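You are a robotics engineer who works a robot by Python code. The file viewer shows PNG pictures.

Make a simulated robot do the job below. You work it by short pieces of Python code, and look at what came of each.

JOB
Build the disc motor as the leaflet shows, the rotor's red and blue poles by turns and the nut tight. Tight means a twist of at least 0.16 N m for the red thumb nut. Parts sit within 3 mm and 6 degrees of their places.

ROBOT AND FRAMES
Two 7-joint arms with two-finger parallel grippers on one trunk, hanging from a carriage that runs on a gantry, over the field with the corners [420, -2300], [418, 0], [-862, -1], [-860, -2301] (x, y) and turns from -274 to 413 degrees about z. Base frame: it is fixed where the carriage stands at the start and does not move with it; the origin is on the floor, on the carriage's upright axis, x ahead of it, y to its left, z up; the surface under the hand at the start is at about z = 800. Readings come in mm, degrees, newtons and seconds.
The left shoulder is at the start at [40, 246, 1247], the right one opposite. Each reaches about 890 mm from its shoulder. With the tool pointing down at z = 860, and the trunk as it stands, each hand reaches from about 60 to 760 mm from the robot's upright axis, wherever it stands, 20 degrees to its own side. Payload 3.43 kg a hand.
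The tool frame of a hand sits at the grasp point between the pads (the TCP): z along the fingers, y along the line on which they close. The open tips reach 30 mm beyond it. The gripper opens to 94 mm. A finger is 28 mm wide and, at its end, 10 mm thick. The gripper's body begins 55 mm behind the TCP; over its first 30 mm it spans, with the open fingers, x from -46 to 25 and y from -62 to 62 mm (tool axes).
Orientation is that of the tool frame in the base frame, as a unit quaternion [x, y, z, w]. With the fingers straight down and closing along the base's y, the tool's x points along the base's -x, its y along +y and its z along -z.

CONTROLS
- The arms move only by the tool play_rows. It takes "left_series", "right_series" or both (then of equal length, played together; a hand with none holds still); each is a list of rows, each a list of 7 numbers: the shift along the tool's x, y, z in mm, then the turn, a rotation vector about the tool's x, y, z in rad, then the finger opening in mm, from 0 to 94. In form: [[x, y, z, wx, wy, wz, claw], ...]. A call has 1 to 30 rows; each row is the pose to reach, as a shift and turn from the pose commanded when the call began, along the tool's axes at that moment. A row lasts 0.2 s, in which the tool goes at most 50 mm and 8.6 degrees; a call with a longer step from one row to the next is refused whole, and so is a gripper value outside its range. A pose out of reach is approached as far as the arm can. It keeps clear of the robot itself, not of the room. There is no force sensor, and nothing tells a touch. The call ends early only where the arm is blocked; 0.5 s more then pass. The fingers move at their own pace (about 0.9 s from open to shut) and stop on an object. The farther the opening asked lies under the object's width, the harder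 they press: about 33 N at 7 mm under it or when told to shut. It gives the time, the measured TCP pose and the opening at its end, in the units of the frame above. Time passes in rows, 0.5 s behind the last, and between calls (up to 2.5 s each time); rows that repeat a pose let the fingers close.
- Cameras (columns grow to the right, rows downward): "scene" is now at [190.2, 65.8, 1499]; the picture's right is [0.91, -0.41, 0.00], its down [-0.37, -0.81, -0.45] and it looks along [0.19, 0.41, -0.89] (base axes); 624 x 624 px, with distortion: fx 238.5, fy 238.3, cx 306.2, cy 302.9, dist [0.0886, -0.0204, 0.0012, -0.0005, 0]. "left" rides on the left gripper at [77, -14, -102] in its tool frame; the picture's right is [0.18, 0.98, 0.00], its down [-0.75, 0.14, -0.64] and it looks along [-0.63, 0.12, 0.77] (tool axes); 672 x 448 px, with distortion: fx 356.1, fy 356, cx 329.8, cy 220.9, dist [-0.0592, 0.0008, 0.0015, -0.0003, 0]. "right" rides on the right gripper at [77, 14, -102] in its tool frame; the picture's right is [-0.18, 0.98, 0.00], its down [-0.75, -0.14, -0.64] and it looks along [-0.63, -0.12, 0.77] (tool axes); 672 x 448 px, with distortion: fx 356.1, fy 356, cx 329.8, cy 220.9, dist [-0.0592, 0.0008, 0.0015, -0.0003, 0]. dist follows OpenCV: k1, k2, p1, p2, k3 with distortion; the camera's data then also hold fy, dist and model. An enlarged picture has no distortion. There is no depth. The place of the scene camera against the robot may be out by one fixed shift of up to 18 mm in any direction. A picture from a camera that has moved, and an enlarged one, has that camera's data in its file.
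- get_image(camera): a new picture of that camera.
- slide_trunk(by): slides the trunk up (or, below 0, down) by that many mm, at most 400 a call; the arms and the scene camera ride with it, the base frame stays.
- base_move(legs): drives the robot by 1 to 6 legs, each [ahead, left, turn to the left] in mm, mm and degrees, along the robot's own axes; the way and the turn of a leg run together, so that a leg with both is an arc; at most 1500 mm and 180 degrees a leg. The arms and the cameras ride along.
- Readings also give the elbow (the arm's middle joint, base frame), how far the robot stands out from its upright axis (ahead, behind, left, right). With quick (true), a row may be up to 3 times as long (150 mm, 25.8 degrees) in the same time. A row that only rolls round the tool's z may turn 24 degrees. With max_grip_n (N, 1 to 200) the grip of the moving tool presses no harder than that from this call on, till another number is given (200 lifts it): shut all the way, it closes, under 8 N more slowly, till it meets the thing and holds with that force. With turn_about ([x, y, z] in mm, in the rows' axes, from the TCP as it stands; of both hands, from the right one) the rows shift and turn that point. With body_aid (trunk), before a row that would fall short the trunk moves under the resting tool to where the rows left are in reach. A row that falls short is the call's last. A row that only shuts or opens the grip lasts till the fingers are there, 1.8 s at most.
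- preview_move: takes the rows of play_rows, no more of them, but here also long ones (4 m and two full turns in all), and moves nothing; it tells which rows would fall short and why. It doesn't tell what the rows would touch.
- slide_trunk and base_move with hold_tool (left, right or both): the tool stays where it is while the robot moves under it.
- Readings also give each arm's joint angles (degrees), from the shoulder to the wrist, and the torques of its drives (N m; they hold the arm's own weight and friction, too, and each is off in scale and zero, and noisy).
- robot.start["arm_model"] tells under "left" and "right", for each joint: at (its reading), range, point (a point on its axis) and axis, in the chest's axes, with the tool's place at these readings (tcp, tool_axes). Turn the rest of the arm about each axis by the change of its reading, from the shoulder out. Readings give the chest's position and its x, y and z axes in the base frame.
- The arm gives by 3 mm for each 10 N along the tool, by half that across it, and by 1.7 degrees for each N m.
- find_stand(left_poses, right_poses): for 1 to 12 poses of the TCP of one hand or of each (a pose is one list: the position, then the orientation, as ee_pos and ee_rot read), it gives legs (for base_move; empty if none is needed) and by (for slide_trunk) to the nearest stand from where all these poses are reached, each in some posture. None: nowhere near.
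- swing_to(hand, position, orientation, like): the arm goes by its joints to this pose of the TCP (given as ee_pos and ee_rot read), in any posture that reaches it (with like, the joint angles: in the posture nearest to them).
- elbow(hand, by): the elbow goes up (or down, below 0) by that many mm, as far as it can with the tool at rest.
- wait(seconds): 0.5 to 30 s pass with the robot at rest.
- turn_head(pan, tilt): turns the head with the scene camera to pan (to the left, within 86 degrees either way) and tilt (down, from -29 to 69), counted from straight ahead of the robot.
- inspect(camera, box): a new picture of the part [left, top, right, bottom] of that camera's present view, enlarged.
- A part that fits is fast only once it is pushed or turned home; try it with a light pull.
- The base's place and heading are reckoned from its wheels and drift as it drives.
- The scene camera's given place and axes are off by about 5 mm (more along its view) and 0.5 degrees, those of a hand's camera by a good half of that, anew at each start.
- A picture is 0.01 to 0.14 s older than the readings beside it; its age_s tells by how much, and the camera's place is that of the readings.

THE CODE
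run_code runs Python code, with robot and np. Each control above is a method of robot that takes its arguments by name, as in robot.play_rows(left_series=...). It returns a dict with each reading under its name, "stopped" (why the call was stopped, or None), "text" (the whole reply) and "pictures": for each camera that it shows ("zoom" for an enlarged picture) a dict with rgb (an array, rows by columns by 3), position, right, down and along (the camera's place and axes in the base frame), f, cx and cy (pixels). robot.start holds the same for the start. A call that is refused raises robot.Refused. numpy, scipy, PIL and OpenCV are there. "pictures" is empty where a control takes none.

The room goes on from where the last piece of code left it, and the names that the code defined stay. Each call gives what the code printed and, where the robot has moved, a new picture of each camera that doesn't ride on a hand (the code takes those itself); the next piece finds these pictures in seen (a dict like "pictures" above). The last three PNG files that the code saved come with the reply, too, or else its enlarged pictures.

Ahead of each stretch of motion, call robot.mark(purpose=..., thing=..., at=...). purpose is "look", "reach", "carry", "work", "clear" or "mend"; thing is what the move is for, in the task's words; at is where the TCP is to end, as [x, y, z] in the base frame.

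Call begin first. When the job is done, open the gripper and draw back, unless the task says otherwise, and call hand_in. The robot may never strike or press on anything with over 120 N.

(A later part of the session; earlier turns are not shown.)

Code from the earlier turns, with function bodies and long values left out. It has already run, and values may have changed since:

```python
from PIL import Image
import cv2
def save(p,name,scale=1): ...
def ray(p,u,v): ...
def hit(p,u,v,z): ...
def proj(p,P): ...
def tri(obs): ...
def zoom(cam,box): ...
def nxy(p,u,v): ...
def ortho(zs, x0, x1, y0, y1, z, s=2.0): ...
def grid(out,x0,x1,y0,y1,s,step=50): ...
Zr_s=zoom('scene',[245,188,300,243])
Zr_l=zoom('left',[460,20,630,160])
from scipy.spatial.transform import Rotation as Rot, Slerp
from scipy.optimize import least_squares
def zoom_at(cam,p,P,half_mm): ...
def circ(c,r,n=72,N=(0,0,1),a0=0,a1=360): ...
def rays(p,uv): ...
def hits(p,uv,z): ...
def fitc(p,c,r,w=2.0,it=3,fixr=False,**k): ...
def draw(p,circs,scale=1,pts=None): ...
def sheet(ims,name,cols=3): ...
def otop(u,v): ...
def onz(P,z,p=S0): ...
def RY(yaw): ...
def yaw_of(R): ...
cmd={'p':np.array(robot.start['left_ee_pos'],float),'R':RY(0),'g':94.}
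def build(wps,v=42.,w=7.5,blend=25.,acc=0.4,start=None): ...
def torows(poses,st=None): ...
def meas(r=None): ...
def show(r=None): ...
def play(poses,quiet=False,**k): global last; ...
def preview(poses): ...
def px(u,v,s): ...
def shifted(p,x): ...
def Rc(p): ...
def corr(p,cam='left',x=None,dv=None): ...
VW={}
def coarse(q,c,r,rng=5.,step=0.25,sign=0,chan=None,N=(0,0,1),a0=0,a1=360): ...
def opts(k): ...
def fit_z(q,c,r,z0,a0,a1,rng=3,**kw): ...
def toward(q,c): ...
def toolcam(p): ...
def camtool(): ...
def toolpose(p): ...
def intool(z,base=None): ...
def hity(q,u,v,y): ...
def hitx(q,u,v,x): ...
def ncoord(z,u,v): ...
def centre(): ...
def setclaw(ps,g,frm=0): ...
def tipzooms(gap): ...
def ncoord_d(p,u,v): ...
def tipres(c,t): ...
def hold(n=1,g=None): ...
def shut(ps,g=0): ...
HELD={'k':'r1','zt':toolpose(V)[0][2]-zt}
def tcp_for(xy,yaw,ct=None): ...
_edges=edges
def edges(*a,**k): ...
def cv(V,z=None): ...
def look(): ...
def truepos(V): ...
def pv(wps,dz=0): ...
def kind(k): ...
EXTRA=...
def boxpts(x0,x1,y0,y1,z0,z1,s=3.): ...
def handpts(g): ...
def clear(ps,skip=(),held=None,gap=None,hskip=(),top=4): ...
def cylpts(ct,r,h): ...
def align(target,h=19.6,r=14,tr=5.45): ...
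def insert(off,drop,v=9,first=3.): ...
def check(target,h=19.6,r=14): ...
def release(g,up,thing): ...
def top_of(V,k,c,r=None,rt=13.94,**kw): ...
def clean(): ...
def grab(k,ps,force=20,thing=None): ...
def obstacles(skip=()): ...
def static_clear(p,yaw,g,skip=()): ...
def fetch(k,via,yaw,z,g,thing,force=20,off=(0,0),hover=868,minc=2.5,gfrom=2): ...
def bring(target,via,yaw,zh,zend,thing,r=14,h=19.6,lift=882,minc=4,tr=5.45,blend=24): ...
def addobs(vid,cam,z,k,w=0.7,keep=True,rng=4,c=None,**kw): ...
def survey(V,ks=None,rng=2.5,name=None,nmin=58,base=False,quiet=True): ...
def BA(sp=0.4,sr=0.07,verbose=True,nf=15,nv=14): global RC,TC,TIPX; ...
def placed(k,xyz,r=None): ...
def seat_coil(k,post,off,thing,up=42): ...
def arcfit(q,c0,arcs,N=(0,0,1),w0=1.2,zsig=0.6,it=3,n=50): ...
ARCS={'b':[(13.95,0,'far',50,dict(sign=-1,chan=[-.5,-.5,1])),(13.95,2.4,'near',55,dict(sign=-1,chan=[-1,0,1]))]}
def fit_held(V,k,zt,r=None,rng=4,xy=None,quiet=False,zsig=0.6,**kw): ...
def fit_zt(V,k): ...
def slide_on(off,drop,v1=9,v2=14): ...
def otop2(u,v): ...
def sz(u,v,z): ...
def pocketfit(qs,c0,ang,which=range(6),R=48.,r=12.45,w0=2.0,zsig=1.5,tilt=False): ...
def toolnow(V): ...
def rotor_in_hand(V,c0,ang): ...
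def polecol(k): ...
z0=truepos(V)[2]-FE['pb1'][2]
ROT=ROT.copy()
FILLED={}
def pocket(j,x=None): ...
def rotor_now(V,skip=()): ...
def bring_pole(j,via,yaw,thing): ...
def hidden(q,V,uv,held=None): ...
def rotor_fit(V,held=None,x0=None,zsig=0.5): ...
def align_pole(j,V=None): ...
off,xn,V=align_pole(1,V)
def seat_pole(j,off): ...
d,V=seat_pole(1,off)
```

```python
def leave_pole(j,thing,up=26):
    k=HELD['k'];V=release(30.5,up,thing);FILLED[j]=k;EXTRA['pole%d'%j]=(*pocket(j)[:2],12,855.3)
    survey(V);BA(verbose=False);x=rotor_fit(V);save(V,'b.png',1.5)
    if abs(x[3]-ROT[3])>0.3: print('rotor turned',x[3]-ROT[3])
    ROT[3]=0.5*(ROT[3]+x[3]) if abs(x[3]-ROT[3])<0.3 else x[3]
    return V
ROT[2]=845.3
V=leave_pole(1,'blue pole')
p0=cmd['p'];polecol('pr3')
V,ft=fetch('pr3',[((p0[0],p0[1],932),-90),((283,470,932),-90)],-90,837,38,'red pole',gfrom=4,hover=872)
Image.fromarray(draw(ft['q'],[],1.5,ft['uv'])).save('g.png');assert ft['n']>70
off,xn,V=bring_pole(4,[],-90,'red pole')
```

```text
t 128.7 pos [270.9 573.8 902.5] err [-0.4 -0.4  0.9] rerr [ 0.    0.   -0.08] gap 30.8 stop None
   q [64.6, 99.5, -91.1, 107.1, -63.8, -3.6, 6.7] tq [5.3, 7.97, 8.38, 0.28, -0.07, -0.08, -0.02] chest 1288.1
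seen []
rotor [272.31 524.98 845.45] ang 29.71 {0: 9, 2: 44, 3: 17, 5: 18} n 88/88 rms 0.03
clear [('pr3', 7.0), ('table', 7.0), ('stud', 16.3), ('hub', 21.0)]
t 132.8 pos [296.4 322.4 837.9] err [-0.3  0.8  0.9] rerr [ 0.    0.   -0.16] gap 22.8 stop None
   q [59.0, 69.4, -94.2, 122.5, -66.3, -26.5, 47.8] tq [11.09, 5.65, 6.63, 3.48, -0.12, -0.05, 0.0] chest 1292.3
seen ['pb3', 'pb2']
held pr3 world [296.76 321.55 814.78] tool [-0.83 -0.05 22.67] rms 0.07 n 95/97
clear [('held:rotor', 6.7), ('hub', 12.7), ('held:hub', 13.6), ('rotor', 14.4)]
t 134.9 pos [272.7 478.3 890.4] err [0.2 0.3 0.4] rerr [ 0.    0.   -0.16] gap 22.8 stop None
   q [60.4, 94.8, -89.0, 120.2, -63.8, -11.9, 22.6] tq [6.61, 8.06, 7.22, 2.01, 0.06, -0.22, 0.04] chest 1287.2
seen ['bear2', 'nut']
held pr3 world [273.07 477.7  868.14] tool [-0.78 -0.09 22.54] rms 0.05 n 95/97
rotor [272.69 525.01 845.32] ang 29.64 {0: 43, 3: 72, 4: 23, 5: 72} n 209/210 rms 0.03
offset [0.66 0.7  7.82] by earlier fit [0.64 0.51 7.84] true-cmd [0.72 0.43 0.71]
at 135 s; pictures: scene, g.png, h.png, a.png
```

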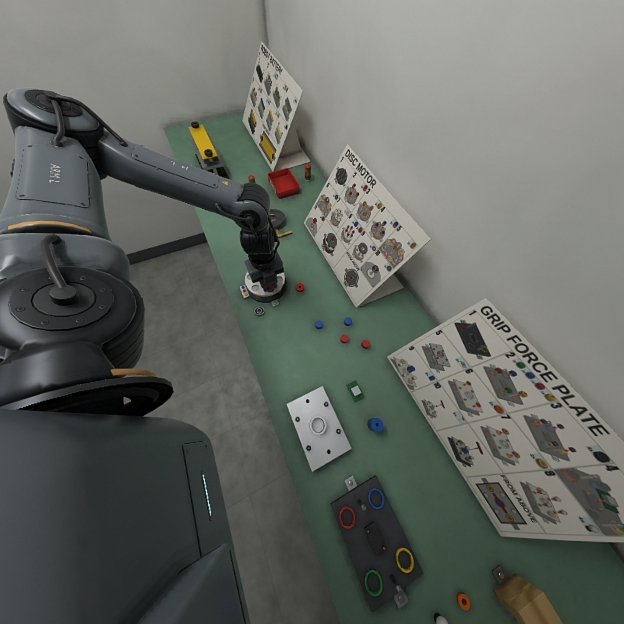

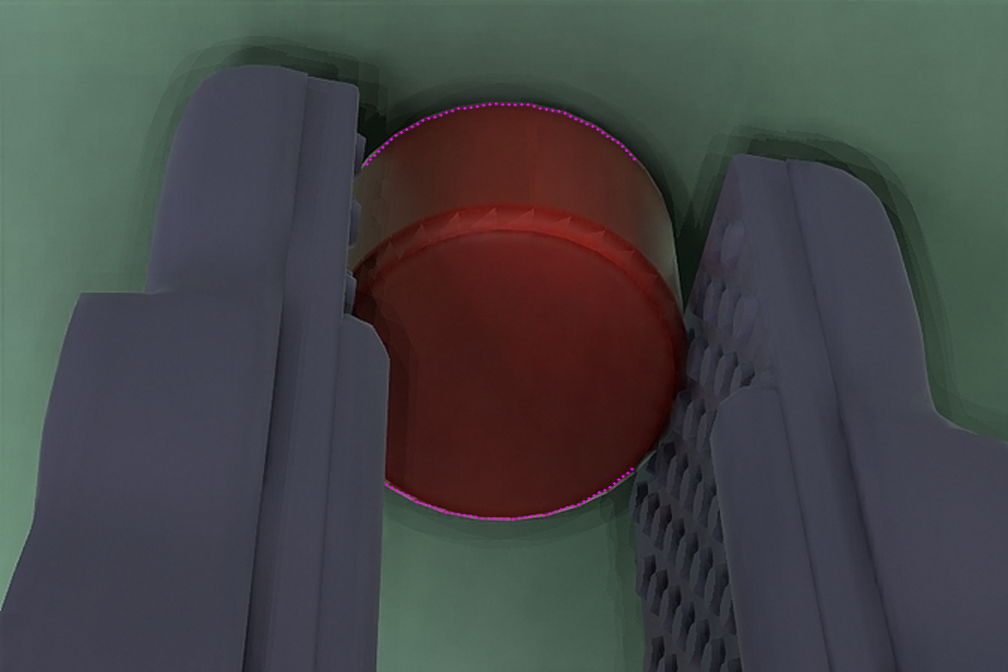

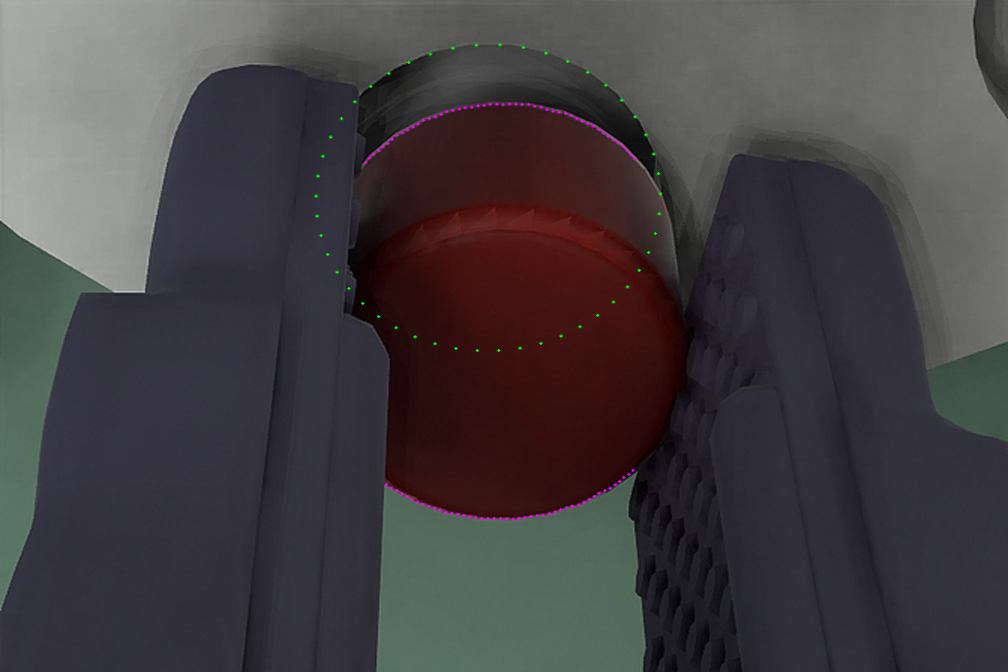

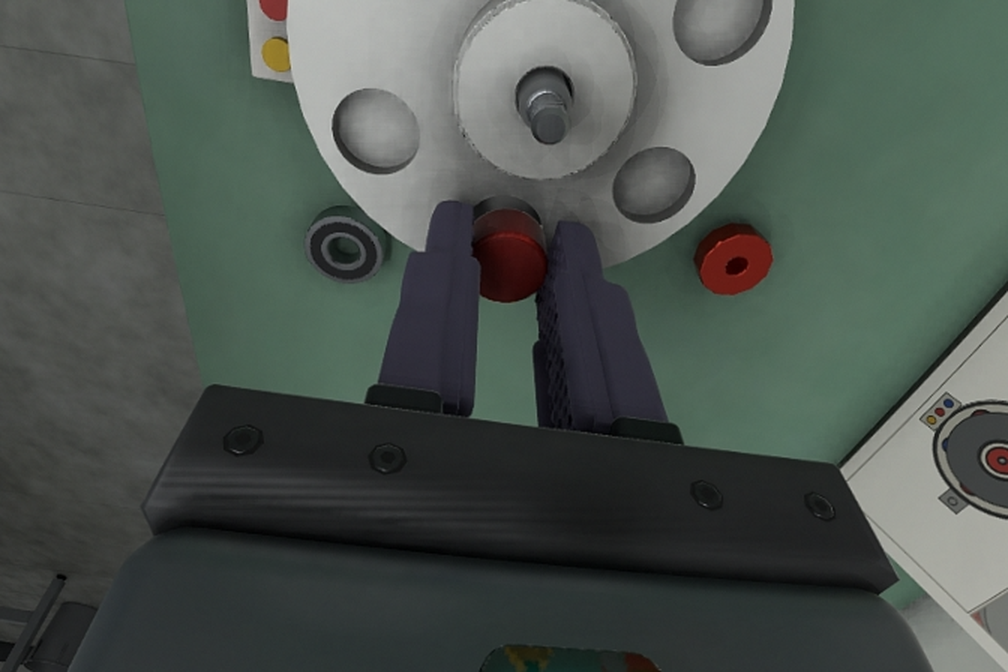

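```python
d,V=seat_pole(4,off);assert d[2]<-4.8
V=leave_pole(4,'red pole')
polecol('pb3')
V,ft=fetch('pb3',[],-60,837,38,'blue pole',gfrom=1,hover=874);assert ft['n']>70
off,xn,V=bring_pole(5,[],-30,'blue pole')
```

```text
t 136.0 pos [272.1 476.3 875.6] err [ 0.3 -1.  -0.3] rerr [ 0.    0.   -0.16] gap 22.8 stop None
   q [59.0, 93.7, -90.1, 119.0, -61.5, -12.9, 22.1] tq [6.26, 8.32, 6.72, 1.18, 0.02, -0.07, -0.03] chest 1287.2
seen ['bear2', 'nut']
held pr3 world [273.13 471.73 847.97] tool [-5.38  0.85 28.78] rms 0.09 n 89/96
rotor [272.61 524.82 845.23] ang 29.56 {0: 45, 3: 72, 4: 5, 5: 72} n 194/194 rms 0.03
bottom-pocket rim [-0.04 -0.47 -6.01] true-cmd [ 0.48 -0.28  0.91]
t 137.6 pos [271.9 477.6 902.4] err [0.1 0.3 0.5] rerr [ 0.    0.   -0.16] gap 30.6 stop None
   q [60.7, 95.8, -87.2, 121.7, -65.8, -11.1, 23.5] tq [6.41, 8.12, 7.12, 1.39, -0.14, -0.03, 0.01] chest 1287.2
seen ['bear2', 'nut', 'shaft']
rotor [272.61 524.99 845.34] ang 29.62 {0: 39, 3: 72, 5: 72} n 183/183 rms 0.03
clear [('table', 7.0), ('pb3', 7.0), ('pole4', 14.7), ('hub', 21.3)]
t 141.1 pos [371.2 311.7 837.7] err [0.2 0.6 0.7] rerr [ 0.16  0.04 -0.  ] gap 22.7 stop None
   q [62.8, 60.6, -91.8, 110.3, -70.1, -21.0, 76.2] tq [13.66, 4.3, 7.57, 3.11, -0.03, -0.03, -0.01] chest 1292.3
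seen []
held pb3 world [372.   310.68 814.72] tool [-0.8  -0.06 23.04] rms 0.07 n 96/97
clear [('held:rotor', 6.7), ('pole4', 11.2), ('hub', 13.0), ('held:hub', 14.0)]
t 143.3 pos [314.  500.8 891. ] err [ 0.6 -0.6  0.7] rerr [ 0.16 -0.28 -0.02] gap 22.7 stop None
   q [60.5, 89.9, -86.4, 110.9, -65.5, -9.3, 79.0] tq [8.05, 8.03, 7.61, 1.32, 0.07, -0.13, 0.08] chest 1292.3
seen ['shaft']
held pb3 world [314.54 501.3  868.12] tool [-0.82 -0.08 22.97] rms 0.06 n 96/97
rotor [272.43 525.29 845.9 ] ang 29.47 {0: 72, 5: 25} n 97/97 rms 0.04
offset [0.83 0.48 7.22] by earlier fit [0.58 0.4  7.82] true-cmd [0.4  0.19 0.74]
at 143 s; pictures: scene, b.png, h.png, a.png
```

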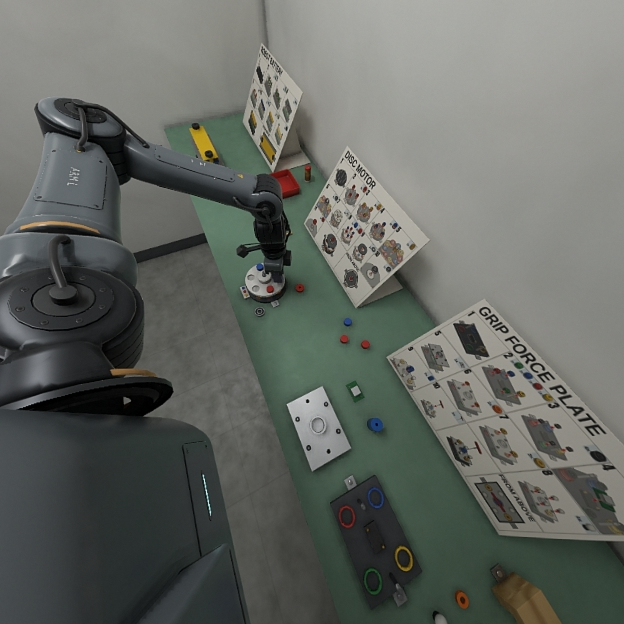

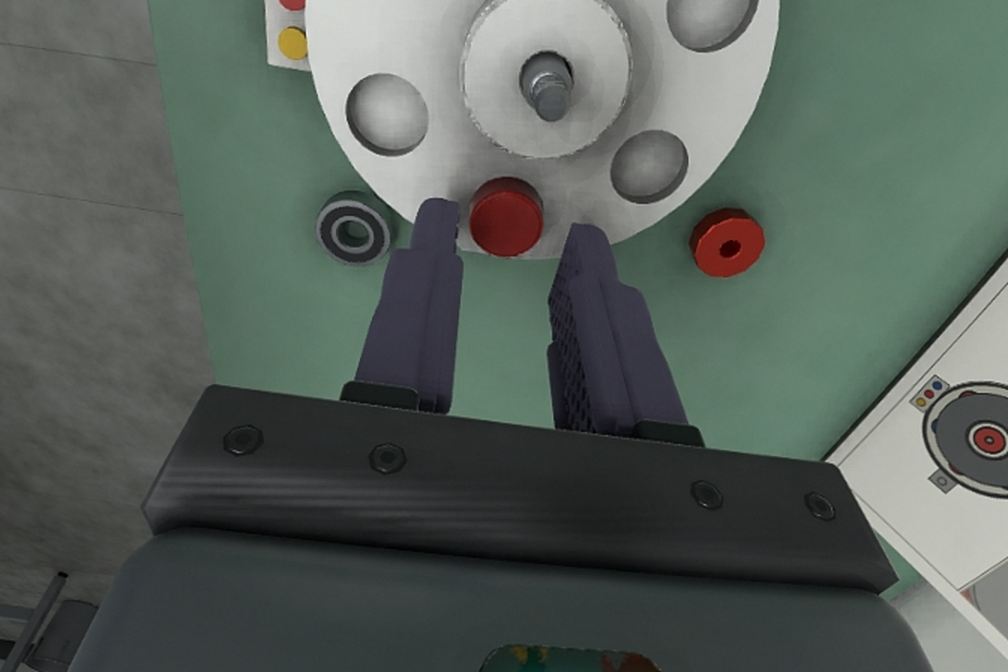

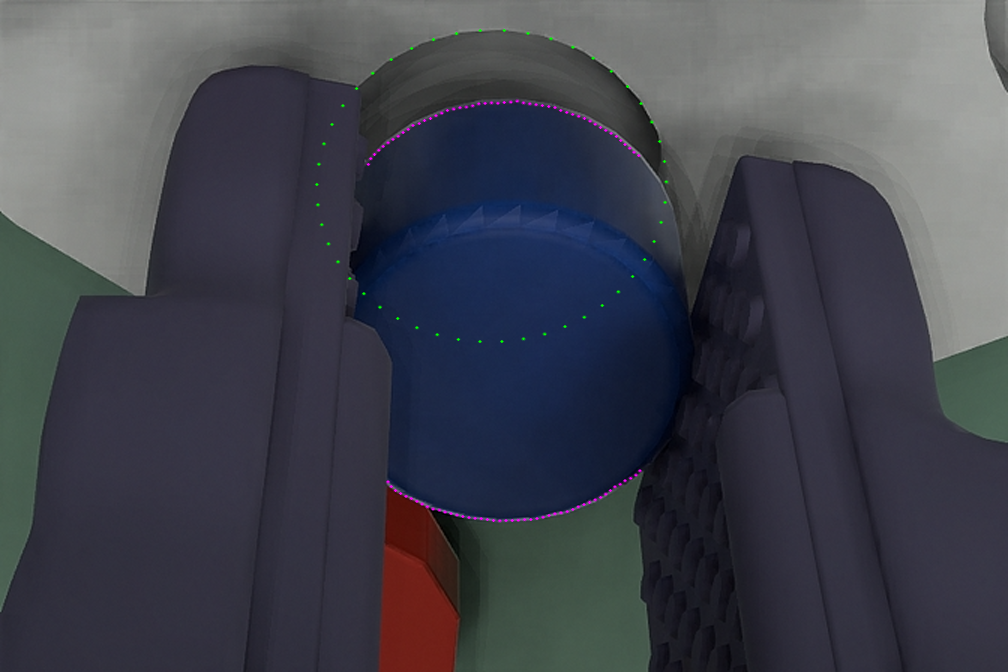

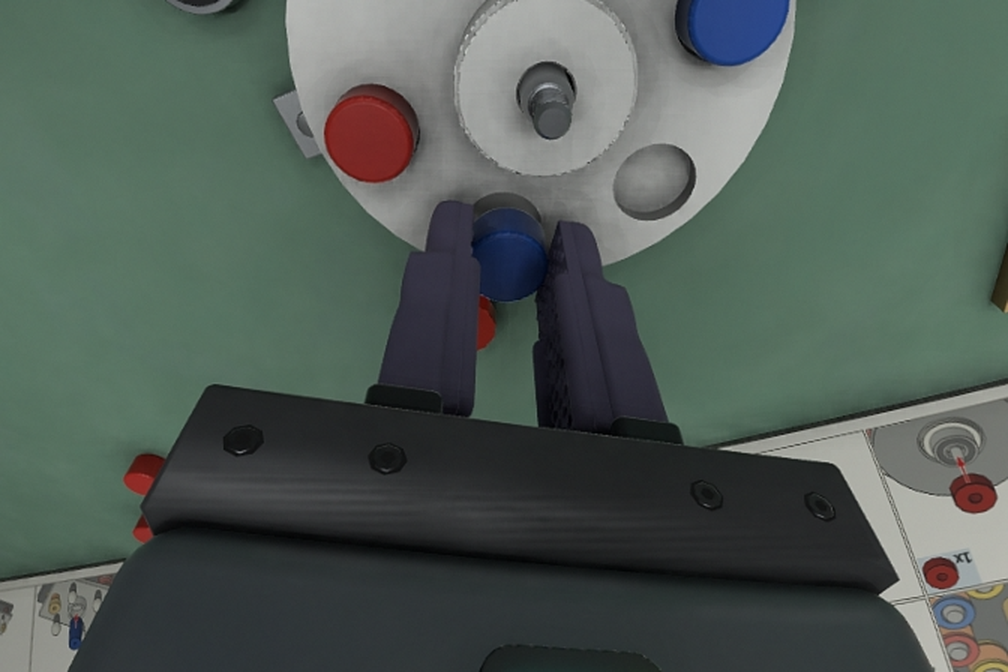

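```python
d,V=seat_pole(5,off);assert d[2]<-4.8
V=leave_pole(5,'blue pole')
polecol('pr2')
V,ft=fetch('pr2',[],-30,837,38,'red pole',gfrom=1,hover=874);assert ft['n']>70
off,xn,V=bring_pole(2,[((290,450,938),-30),((235,542,938),-30)],-30,'red pole')
```

```text
t 144.1 pos [313.  501.  877.9] err [0.5 0.  1.1] rerr [ 0.24 -0.42 -0.02] gap 22.7 stop None
   q [59.2, 89.1, -87.3, 109.9, -63.3, -9.9, 78.5] tq [8.67, 9.13, 7.85, 1.43, -0.28, 0.01, 0.01] chest 1292.3
seen []
held pb3 world [313.94 500.56 853.74] tool [-1.21 -0.04 23.52] rms 0.09 n 69/89
rotor [272.78 525.22 845.54] ang 29.57 {0: 72} n 72/72 rms 0.03
bottom-pocket rim [-0.53 -0.11 -6.24] true-cmd [0.28 0.13 0.44]
t 145.8 pos [313.6 500.3 903.9] err [ 1.1 -0.7  1.1] rerr [-0.25 -0.05  0.09] gap 30.5 stop None
   q [61.0, 90.9, -84.7, 111.8, -67.5, -8.0, 79.4] tq [8.82, 8.96, 7.78, 1.33, -0.11, 0.03, 0.06] chest 1292.3
seen ['shaft']
rotor [272.33 524.95 846.01] ang 29.57 {0: 72} n 72/72 rms 0.02
clear [('pr2', 7.0), ('table', 7.0), ('pole5', 15.8), ('pole4', 18.3)]
t 149.5 pos [423.5 236.9 836.4] err [ 1.2  1.  -0.6] rerr [-0.11  0.03  0.09] gap 22.5 stop None
   q [75.8, 44.7, -105.5, 102.0, -66.8, -15.0, 115.7] tq [17.32, 2.12, 8.29, 2.41, -0.11, -0.05, 0.02] chest 1291.9
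seen ['pb2']
held pr2 world [423.21 236.93 814.6 ] tool [ 0.13 -0.12 22.44] rms 0.07 n 97/97
clear [('held:rotor', 6.7), ('pole1', 11.0), ('hub', 13.5), ('held:hub', 13.9)]
t 152.7 pos [231.4 551.  889.6] err [ 0.1  1.5 -0.1] rerr [-0.11  0.03  0.09] gap 22.5 stop None
   q [82.1, 104.9, -110.5, 113.9, -63.3, -9.1, 66.5] tq [3.93, 3.61, 7.8, 1.34, 0.0, -0.06, 0.03] chest 1290.6
seen ['bear2']
held pr2 world [230.98 550.73 866.96] tool [ 0.13 -0.08 22.46] rms 0.06 n 96/97
rotor [272.39 525.5  845.98] ang 29.51 {2: 22, 3: 56} n 78/78 rms 0.03
offset [-0.07  0.85  5.98] by earlier fit [-0.2   1.24  6.66] true-cmd [-0.17  1.26 -0.32]
at 153 s; pictures: scene, b.png, h.png, a.png
```

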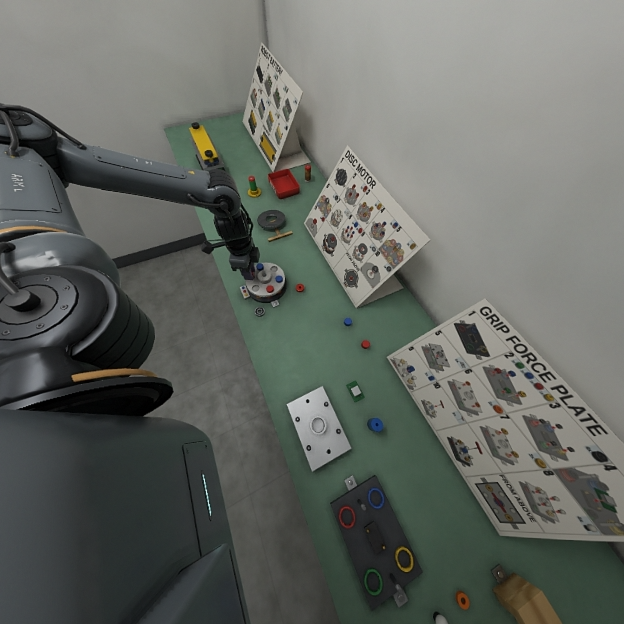

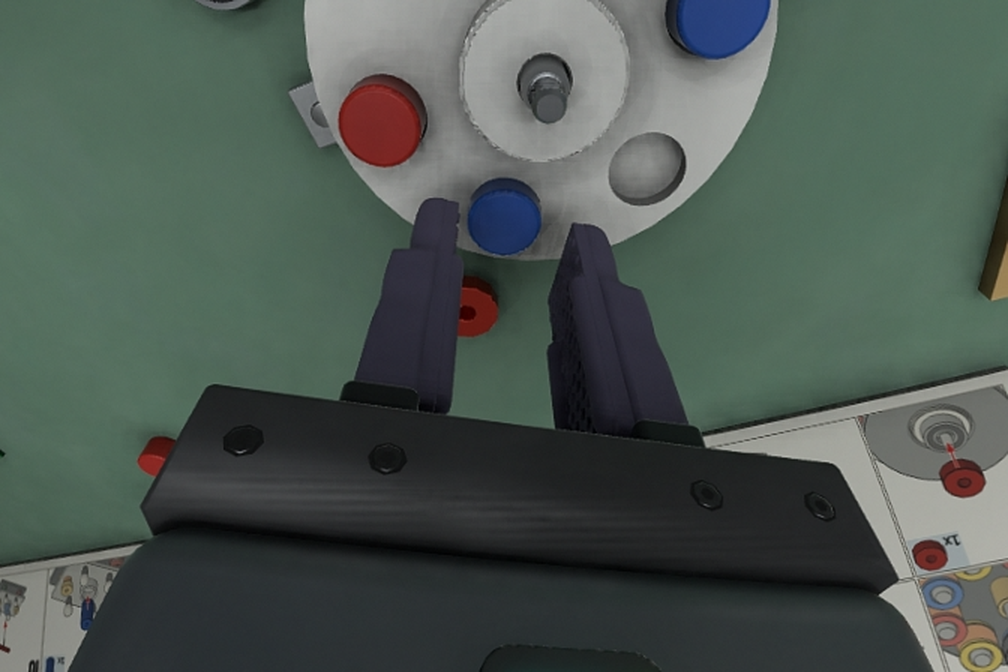

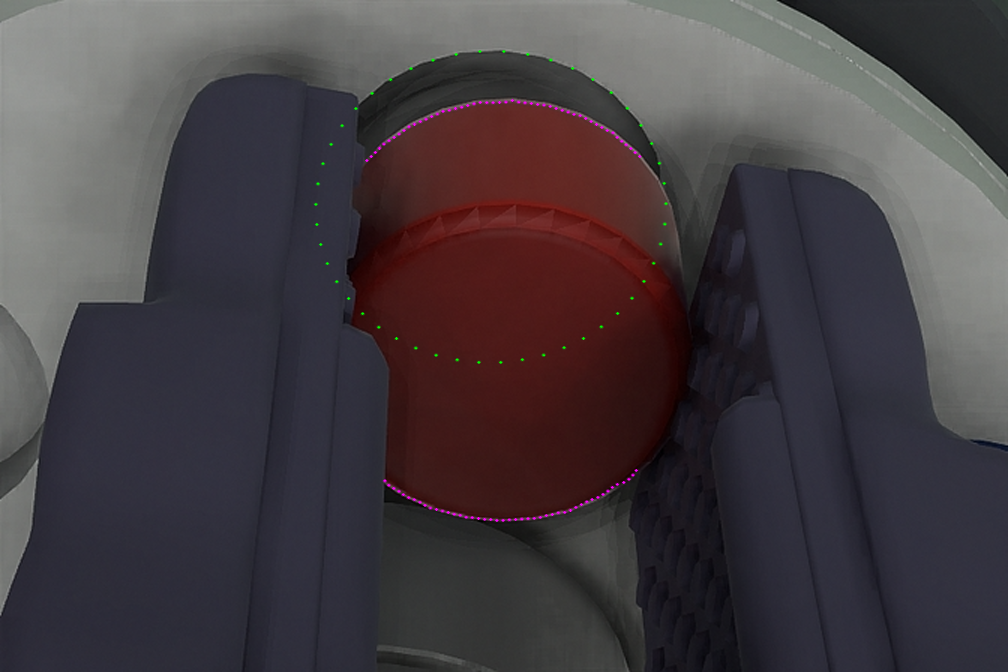

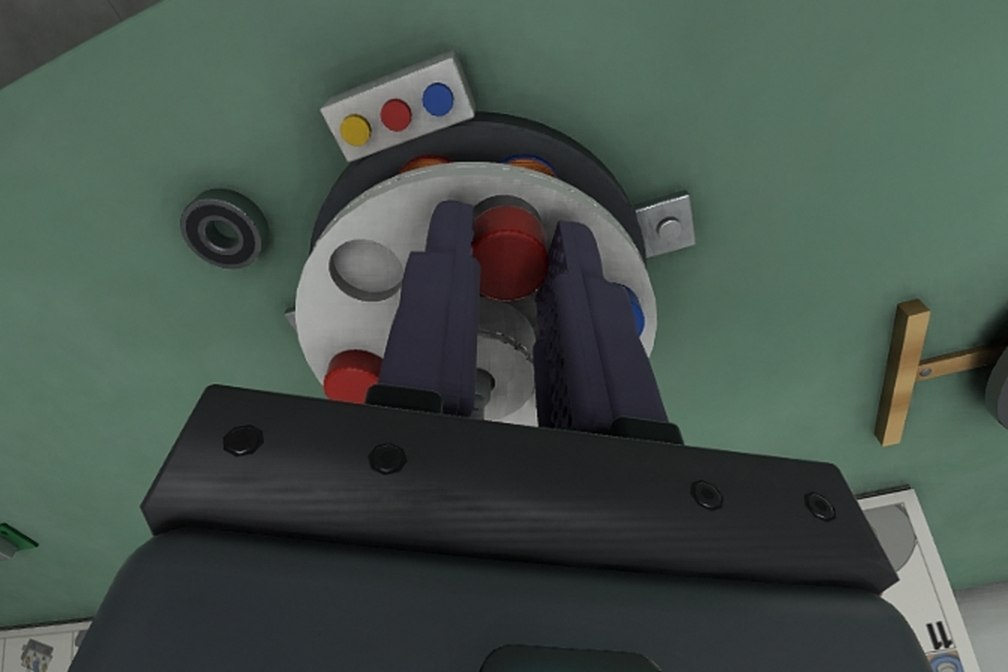

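```python
d,V=seat_pole(2,off);assert d[2]<-4.8
V=leave_pole(2,'red pole')
polecol('pb2');p0=cmd['p']
V,ft=fetch('pb2',[((p0[0],p0[1],932),-30),((300,465,932),-20)],-10,837,38,'blue pole',gfrom=4,hover=874);assert ft['n']>70
off,xn,V=bring_pole(3,[((245,465,908),22)],25,'blue pole')
```

```text
t 153.8 pos [232.6 549.6 878.7] err [1.2 0.9 1.2] rerr [-0.19  0.17 -0.02] gap 22.5 stop None
   q [81.3, 103.8, -112.0, 113.1, -60.9, -9.4, 66.5] tq [3.42, 2.78, 7.59, 1.68, 0.1, -0.19, 0.04] chest 1290.6
seen ['bear2']
held pr2 world [236.56 547.66 848.97] tool [-4.8   1.06 29.31] rms 0.08 n 88/96
rotor [273.19 524.9  845.66] ang 29.38 {2: 5, 3: 53} n 58/58 rms 0.02
bottom-pocket rim [-0.18 -0.22 -4.83] true-cmd [0.54 0.51 0.83]
t 155.5 pos [231.5 548.9 904.1] err [0.1 0.2 0.6] rerr [-0.11  0.03  0.09] gap 30.6 stop None
   q [83.3, 106.2, -108.1, 115.5, -66.8, -8.5, 67.3] tq [3.31, 2.03, 7.72, 0.87, -0.05, -0.05, 0.03] chest 1288.4
seen ['bear2', 'shaft']
rotor [273.3  524.66 845.39] ang 29.20 {0: 21, 3: 49} n 70/70 rms 0.03
rotor turned -0.4362829532482593
clear [('table', 7.0), ('pb2', 7.0), ('stud', 15.2), ('hub', 21.6)]
t 159.8 pos [461.2 282.8 837.4] err [-0.2  0.8  0.4] rerr [ 0.01  0.11 -0.1 ] gap 22.5 stop None
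   q [77.7, 46.7, -106.0, 94.2, -65.6, -10.2, 126.4] tq [18.99, 1.99, 8.01, 0.68, -0.11, -0.08, -0.05] chest 1287.9
seen ['pr1']
held pb2 world [461.49 282.41 814.96] tool [-2.400e-01 -2.000e-02  2.219e+01] rms 0.06 n 94/97
clear [('held:rotor', 6.7), ('pole2', 11.4), ('pole4', 11.7), ('hub', 12.8)]
t 162.6 pos [230.7 502.6 890.5] err [0.2 0.9 1. ] rerr [ 0.02 -0.11 -0.04] gap 22.5 stop None
   q [78.2, 103.2, -108.0, 121.7, -62.9, -12.7, 129.9] tq [3.75, 3.6, 7.24, 2.03, -0.08, -0.11, 0.07] chest 1288.8
seen ['nut']
held pb2 world [231.41 502.7  867.99] tool [-0.22 -0.07 22.13] rms 0.05 n 95/97
rotor [272.92 525.11 845.37] ang 29.67 {3: 26} n 26/26 rms 0.03
offset [0.22 1.33 7.63] by earlier fit [0.75 0.89 7.69] true-cmd [0.68 1.   0.64]
at 163 s; pictures: scene, b.png, h.png, a.png
```

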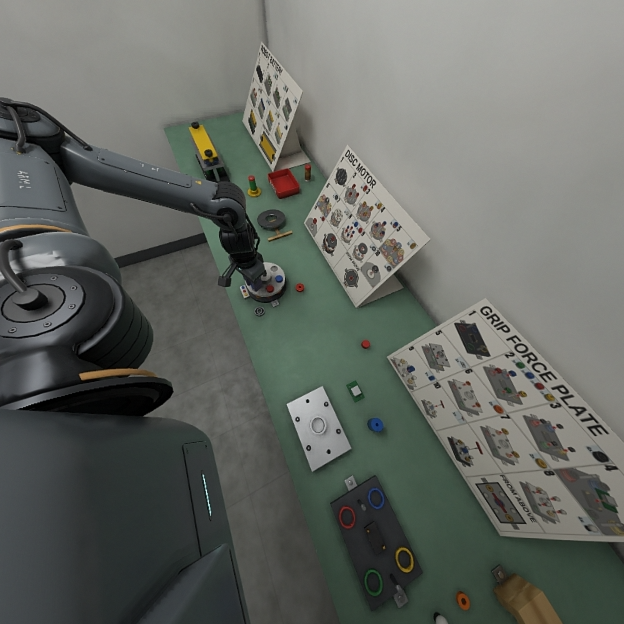

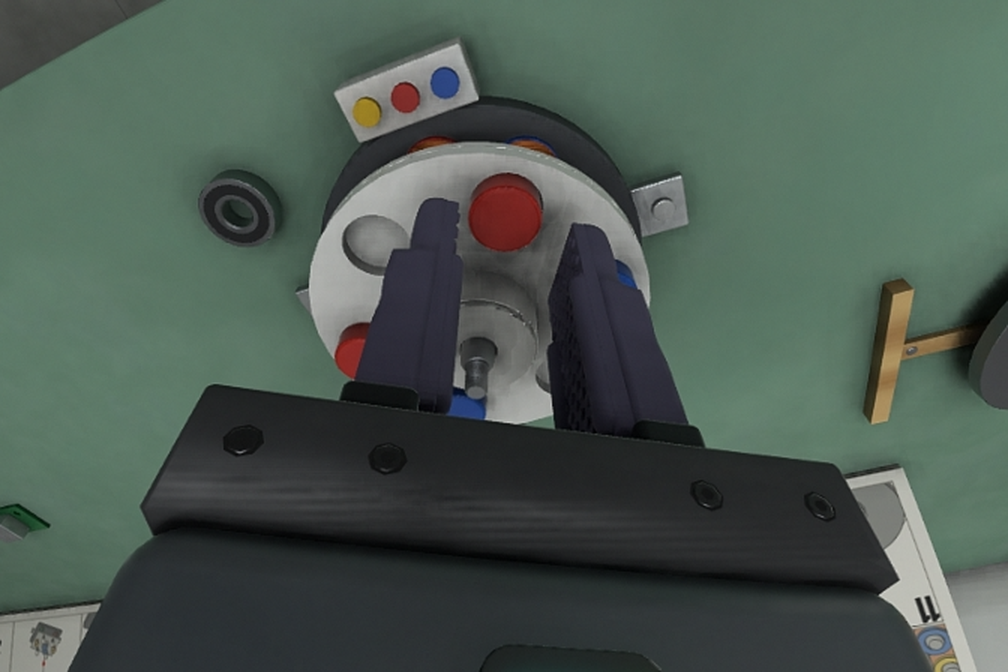

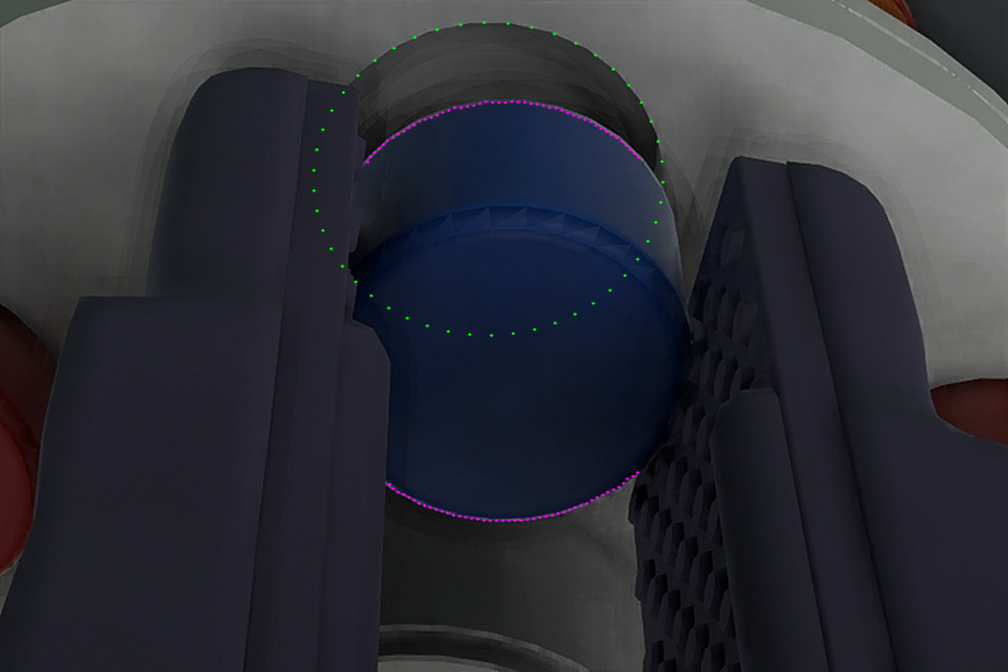

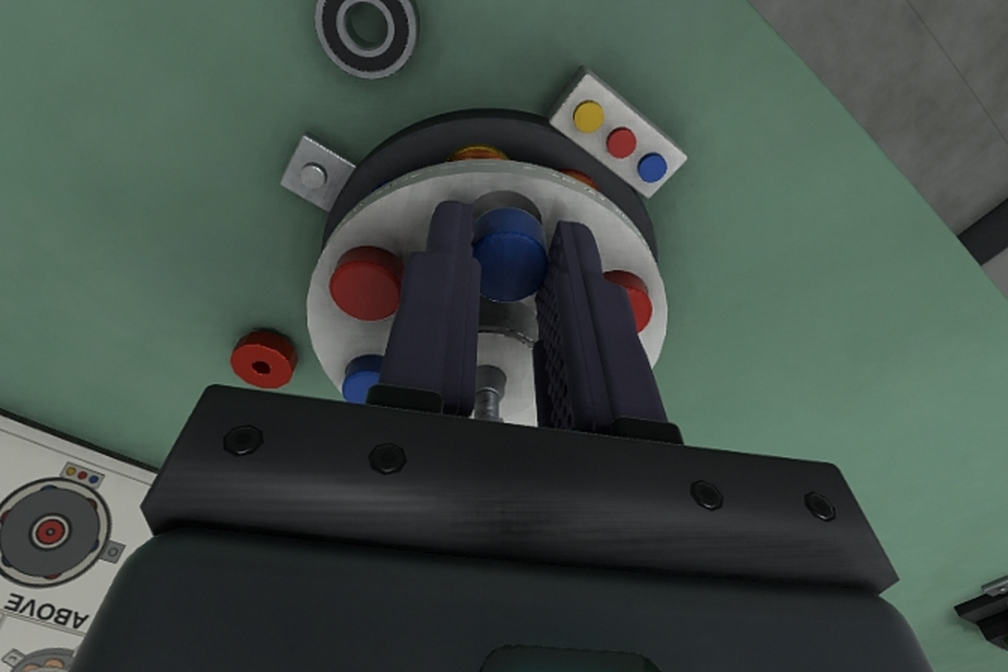

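```python
_rf=rotor_fit
def rotor_fit(V,held=None,x0=None,zsig=0.5):
    try: return _rf(V,held,x0,zsig)
    except ValueError: print('no free pocket in view');return ROT[:4].copy()
ROT[3]=29.5
d,V=seat_pole(3,off);assert d[2]<-4.5
V=leave_pole(3,'blue pole')
polecol('pr1');p0=cmd['p']
V,ft=fetch('pr1',[((250,455,908),20)],0,837,38,'red pole',gfrom=2,hover=874);assert ft['n']>70
off,xn,V=bring_pole(0,[((335,500,908),18)],22,'red pole')
```

```text
t 163.6 pos [230.1 499.7 876.7] err [-0.1 -0.7  1.1] rerr [ 0.    0.   -0.18] gap 22.5 stop None
   q [76.9, 101.8, -109.7, 120.7, -60.0, -13.5, 129.5] tq [3.79, 4.04, 6.27, 1.78, 0.13, -0.14, 0.1] chest 1288.8
seen ['bear2']
held pb2 world [228.99 499.29 857.65] tool [ 2.21 -0.61 18.84] rms 0.10 n 69/79
no free pocket in view
bottom-pocket rim [ 0.21 -0.8  -5.94] true-cmd [0.45 0.42 0.93]
t 165.4 pos [230.  499.6 902.5] err [-0.2 -0.8  0.9] rerr [ 0.02 -0.11 -0.18] gap 30.6 stop None
   q [78.0, 104.3, -105.5, 123.3, -65.2, -11.9, 130.8] tq [3.8, 3.26, 6.5, 1.05, -0.1, 0.01, 0.05] chest 1288.8
seen ['nut', 'shaft']
no free pocket in view
clear [('table', 7.0), ('pr1', 7.0), ('hub', 14.7), ('pole3', 17.3)]
t 169.6 pos [474.7 194.6 838.7] err [1.  0.9 1.7] rerr [ 0.34  0.11 -0.  ] gap 22.7 stop None
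   q [77.0, 34.0, -104.8, 89.9, -68.1, -10.7, 145.3] tq [20.26, 1.01, 8.33, 1.18, -0.02, -0.09, 0.03] chest 1290.1
seen []
held pr1 world [474.17 194.67 814.99] tool [ 0.62 -0.03 23.23] rms 0.06 n 98/98
clear [('held:rotor', 6.7), ('pole1', 12.4), ('pole5', 12.4), ('hub', 12.9)]
t 172.9 pos [314.7 548.9 891. ] err [-0.2 -0.2  0.5] rerr [ 0.07  0.25 -0.1 ] gap 22.7 stop None
   q [77.6, 91.3, -102.4, 103.5, -66.0, -5.3, 122.8] tq [8.13, 4.9, 8.54, 0.79, -0.01, -0.13, 0.06] chest 1287.9
seen ['nut', 'shaft']
held pr1 world [314.49 548.91 867.81] tool [ 0.56 -0.09 23.22] rms 0.04 n 97/98
rotor [272.82 525.12 845.37] ang 29.16 {0: 25} n 25/25 rms 0.03
offset [-0.34  0.41  7.44] by earlier fit [0.04 0.08 7.51] true-cmd [0.2  0.09 0.5 ]
at 173 s; pictures: scene, b.png, h.png, a.png
```

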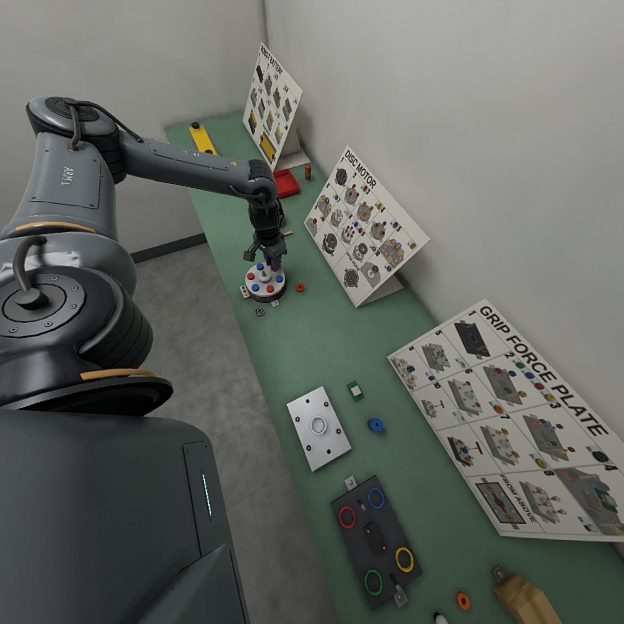

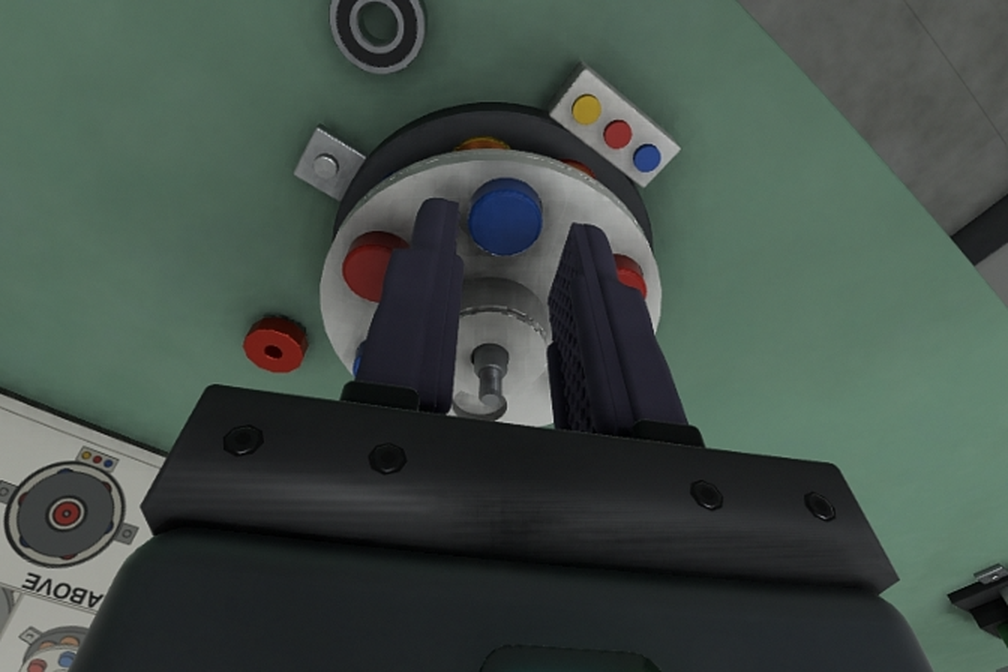

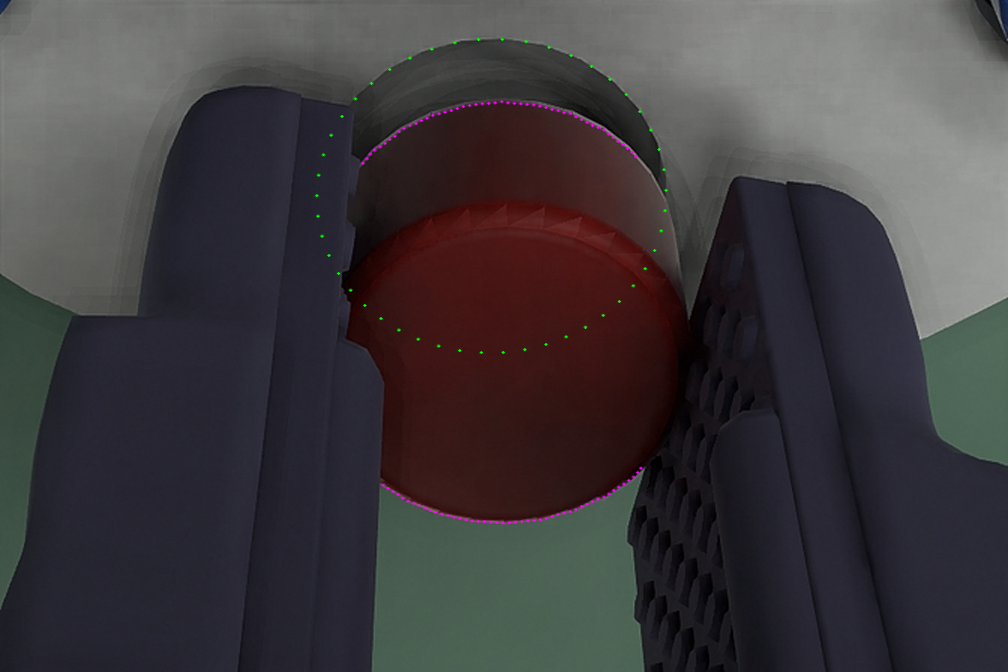

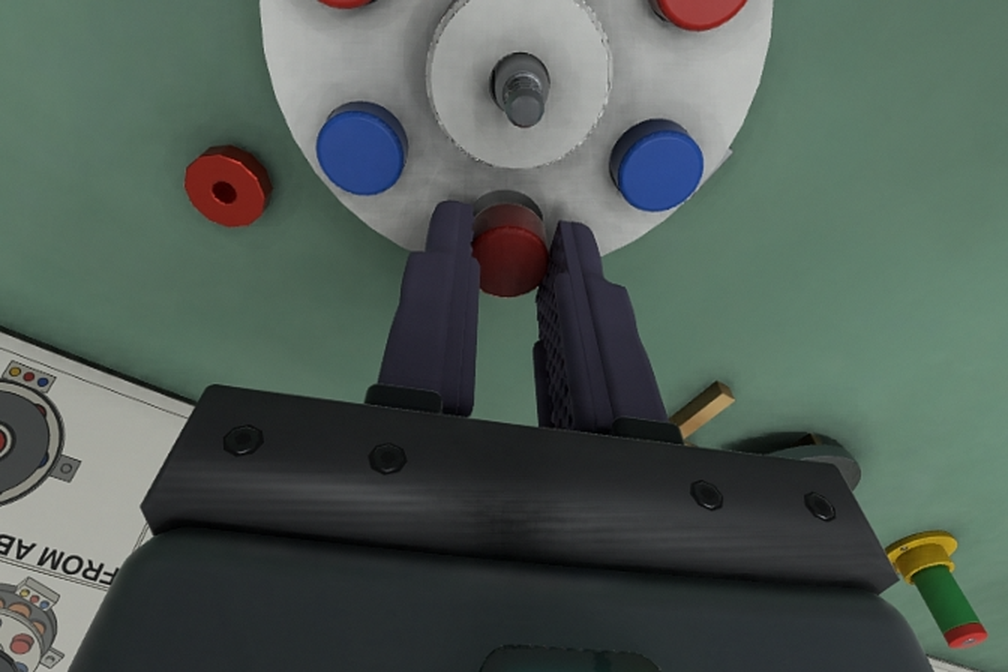

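```python
d,V=seat_pole(0,off);assert d[2]<-4.5
V=leave_pole(0,'red pole',up=40)
Sn=robot.get_image(camera='scene')['pictures']['scene'];zz=zoom_at('scene',corr(Sn,'scene'),[272,525,845],85);save(zz,'a.png',1.5)
qs=[corr(Zr_s,'scene',dv=VW['s']['dv']),corr(Zr_l,dv=VW[0]['dv'])]
# rough start from picked points
pa=[px(421,362,1.5),px(563,385,1.5)]
X,res=tri([(qs[0],*pa[0]),(qs[1],*pa[1])]);print(X,res)
def nrm(a,b): return Rot.from_rotvec([a,b,0]).as_matrix()[:,2]
outer=[[(177,392),(230,290),(330,240),(460,222),(600,255),(665,335),(620,435),(520,490),(390,514),(250,490)],[(365,460),(385,365),(450,275),(560,200),(660,177),(745,205),(767,275),(720,410),(610,520),(470,569),(390,540)]]
def f(x):
    N=nrm(x[3],x[4]);e=[]
    for q,pts in zip(qs,outer):
        d=rays(q,[px(*p,1.5) for p in pts]);Q=q['position']+d*(((x[:3]-q['position'])@N)/(d@N))[:,None];e+=list(np.linalg.norm(Q-x[:3],axis=1)-x[5])
    return e
x=least_squares(f,[*X,0,0,55]).x;print(x[:3],np.degrees(x[3:5]),x[5],np.round(f(x),1))
for it in range(3):
    N=nrm(x[3],x[4]);data=[(q,rays(q,edges(q,x[:3],x[5],w=1.2/(it+1),n=120,N=N)[0])) for q in qs]
    def f(x):
        N=nrm(x[3],x[4]);e=[]
        for q,d in data:
            Q=q['position']+d*(((x[:3]-q['position'])@N)/(d@N))[:,None];e+=list(np.linalg.norm(Q-x[:3],axis=1)-x[5])
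        return np.array(e)
    x=least_squares(f,x,loss='cauchy',f_scale=0.2).x
RING=x;N=nrm(x[3],x[4]);print(x[:3],np.degrees(x[3:5]),x[5],N,np.median(abs(f(x))))
sheet([draw(q,[(x[:3],x[5],N),(x[:3]-8*N,x[5],N),(x[:3],24.5,N),(x[:3]-2*N,22.7,N)],1.5) for q in qs],'c.png',2)
```

```text
t 173.9 pos [315.1 549.4 877. ] err [-0.2  0.7  0.2] rerr [ 0.07  0.25 -0.21] gap 22.7 stop None
   q [76.2, 90.2, -103.4, 102.3, -63.6, -5.5, 122.6] tq [8.3, 4.51, 7.95, 0.96, -0.17, -0.11, 0.06] chest 1288.0
seen ['nut', 'shaft']
held pr1 world [318.95 551.11 848.25] tool [-3.73  0.92 29.15] rms 0.08 n 90/97
no free pocket in view
bottom-pocket rim [ 0.95 -0.27 -6.11] true-cmd [0.72 0.19 0.63]
t 175.6 pos [315.2 548.4 917.5] err [-0.1 -0.3  0.7] rerr [-0.09 -0.13 -0.1 ] gap 30.7 stop None
   q [78.7, 93.5, -98.7, 105.9, -70.4, -4.6, 123.3] tq [8.3, 4.58, 8.05, 0.88, -0.07, -0.03, -0.07] chest 1287.9
seen ['nut', 'shaft']
no free pocket in view
[397.72917436 799.82701662 818.67727592] [np.float64(0.6955217834233147), np.float64(0.695521783423176)]
[397.49735719 797.89413265 820.34797081] [-8.2628501   0.33641976] 55.28528596370837 [-0.5  0.5 -0.3 -1.  -0.6  0.5  0.4 -0.7 -0.8  0.2 -1.4  1.1  1.6  0.2
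 -0.7  0.2 -0.2  0.4  1.2  0.5 -0.4]
[398.54183674 800.91781185 817.29217265] [-9.09261145 -0.01227287] 55.67919971447955 [-2.13304055e-04  1.58030733e-01  9.87434171e-01] 0.08635869812840724
at 176 s; pictures: scene, h.png, b.png, a.png
```

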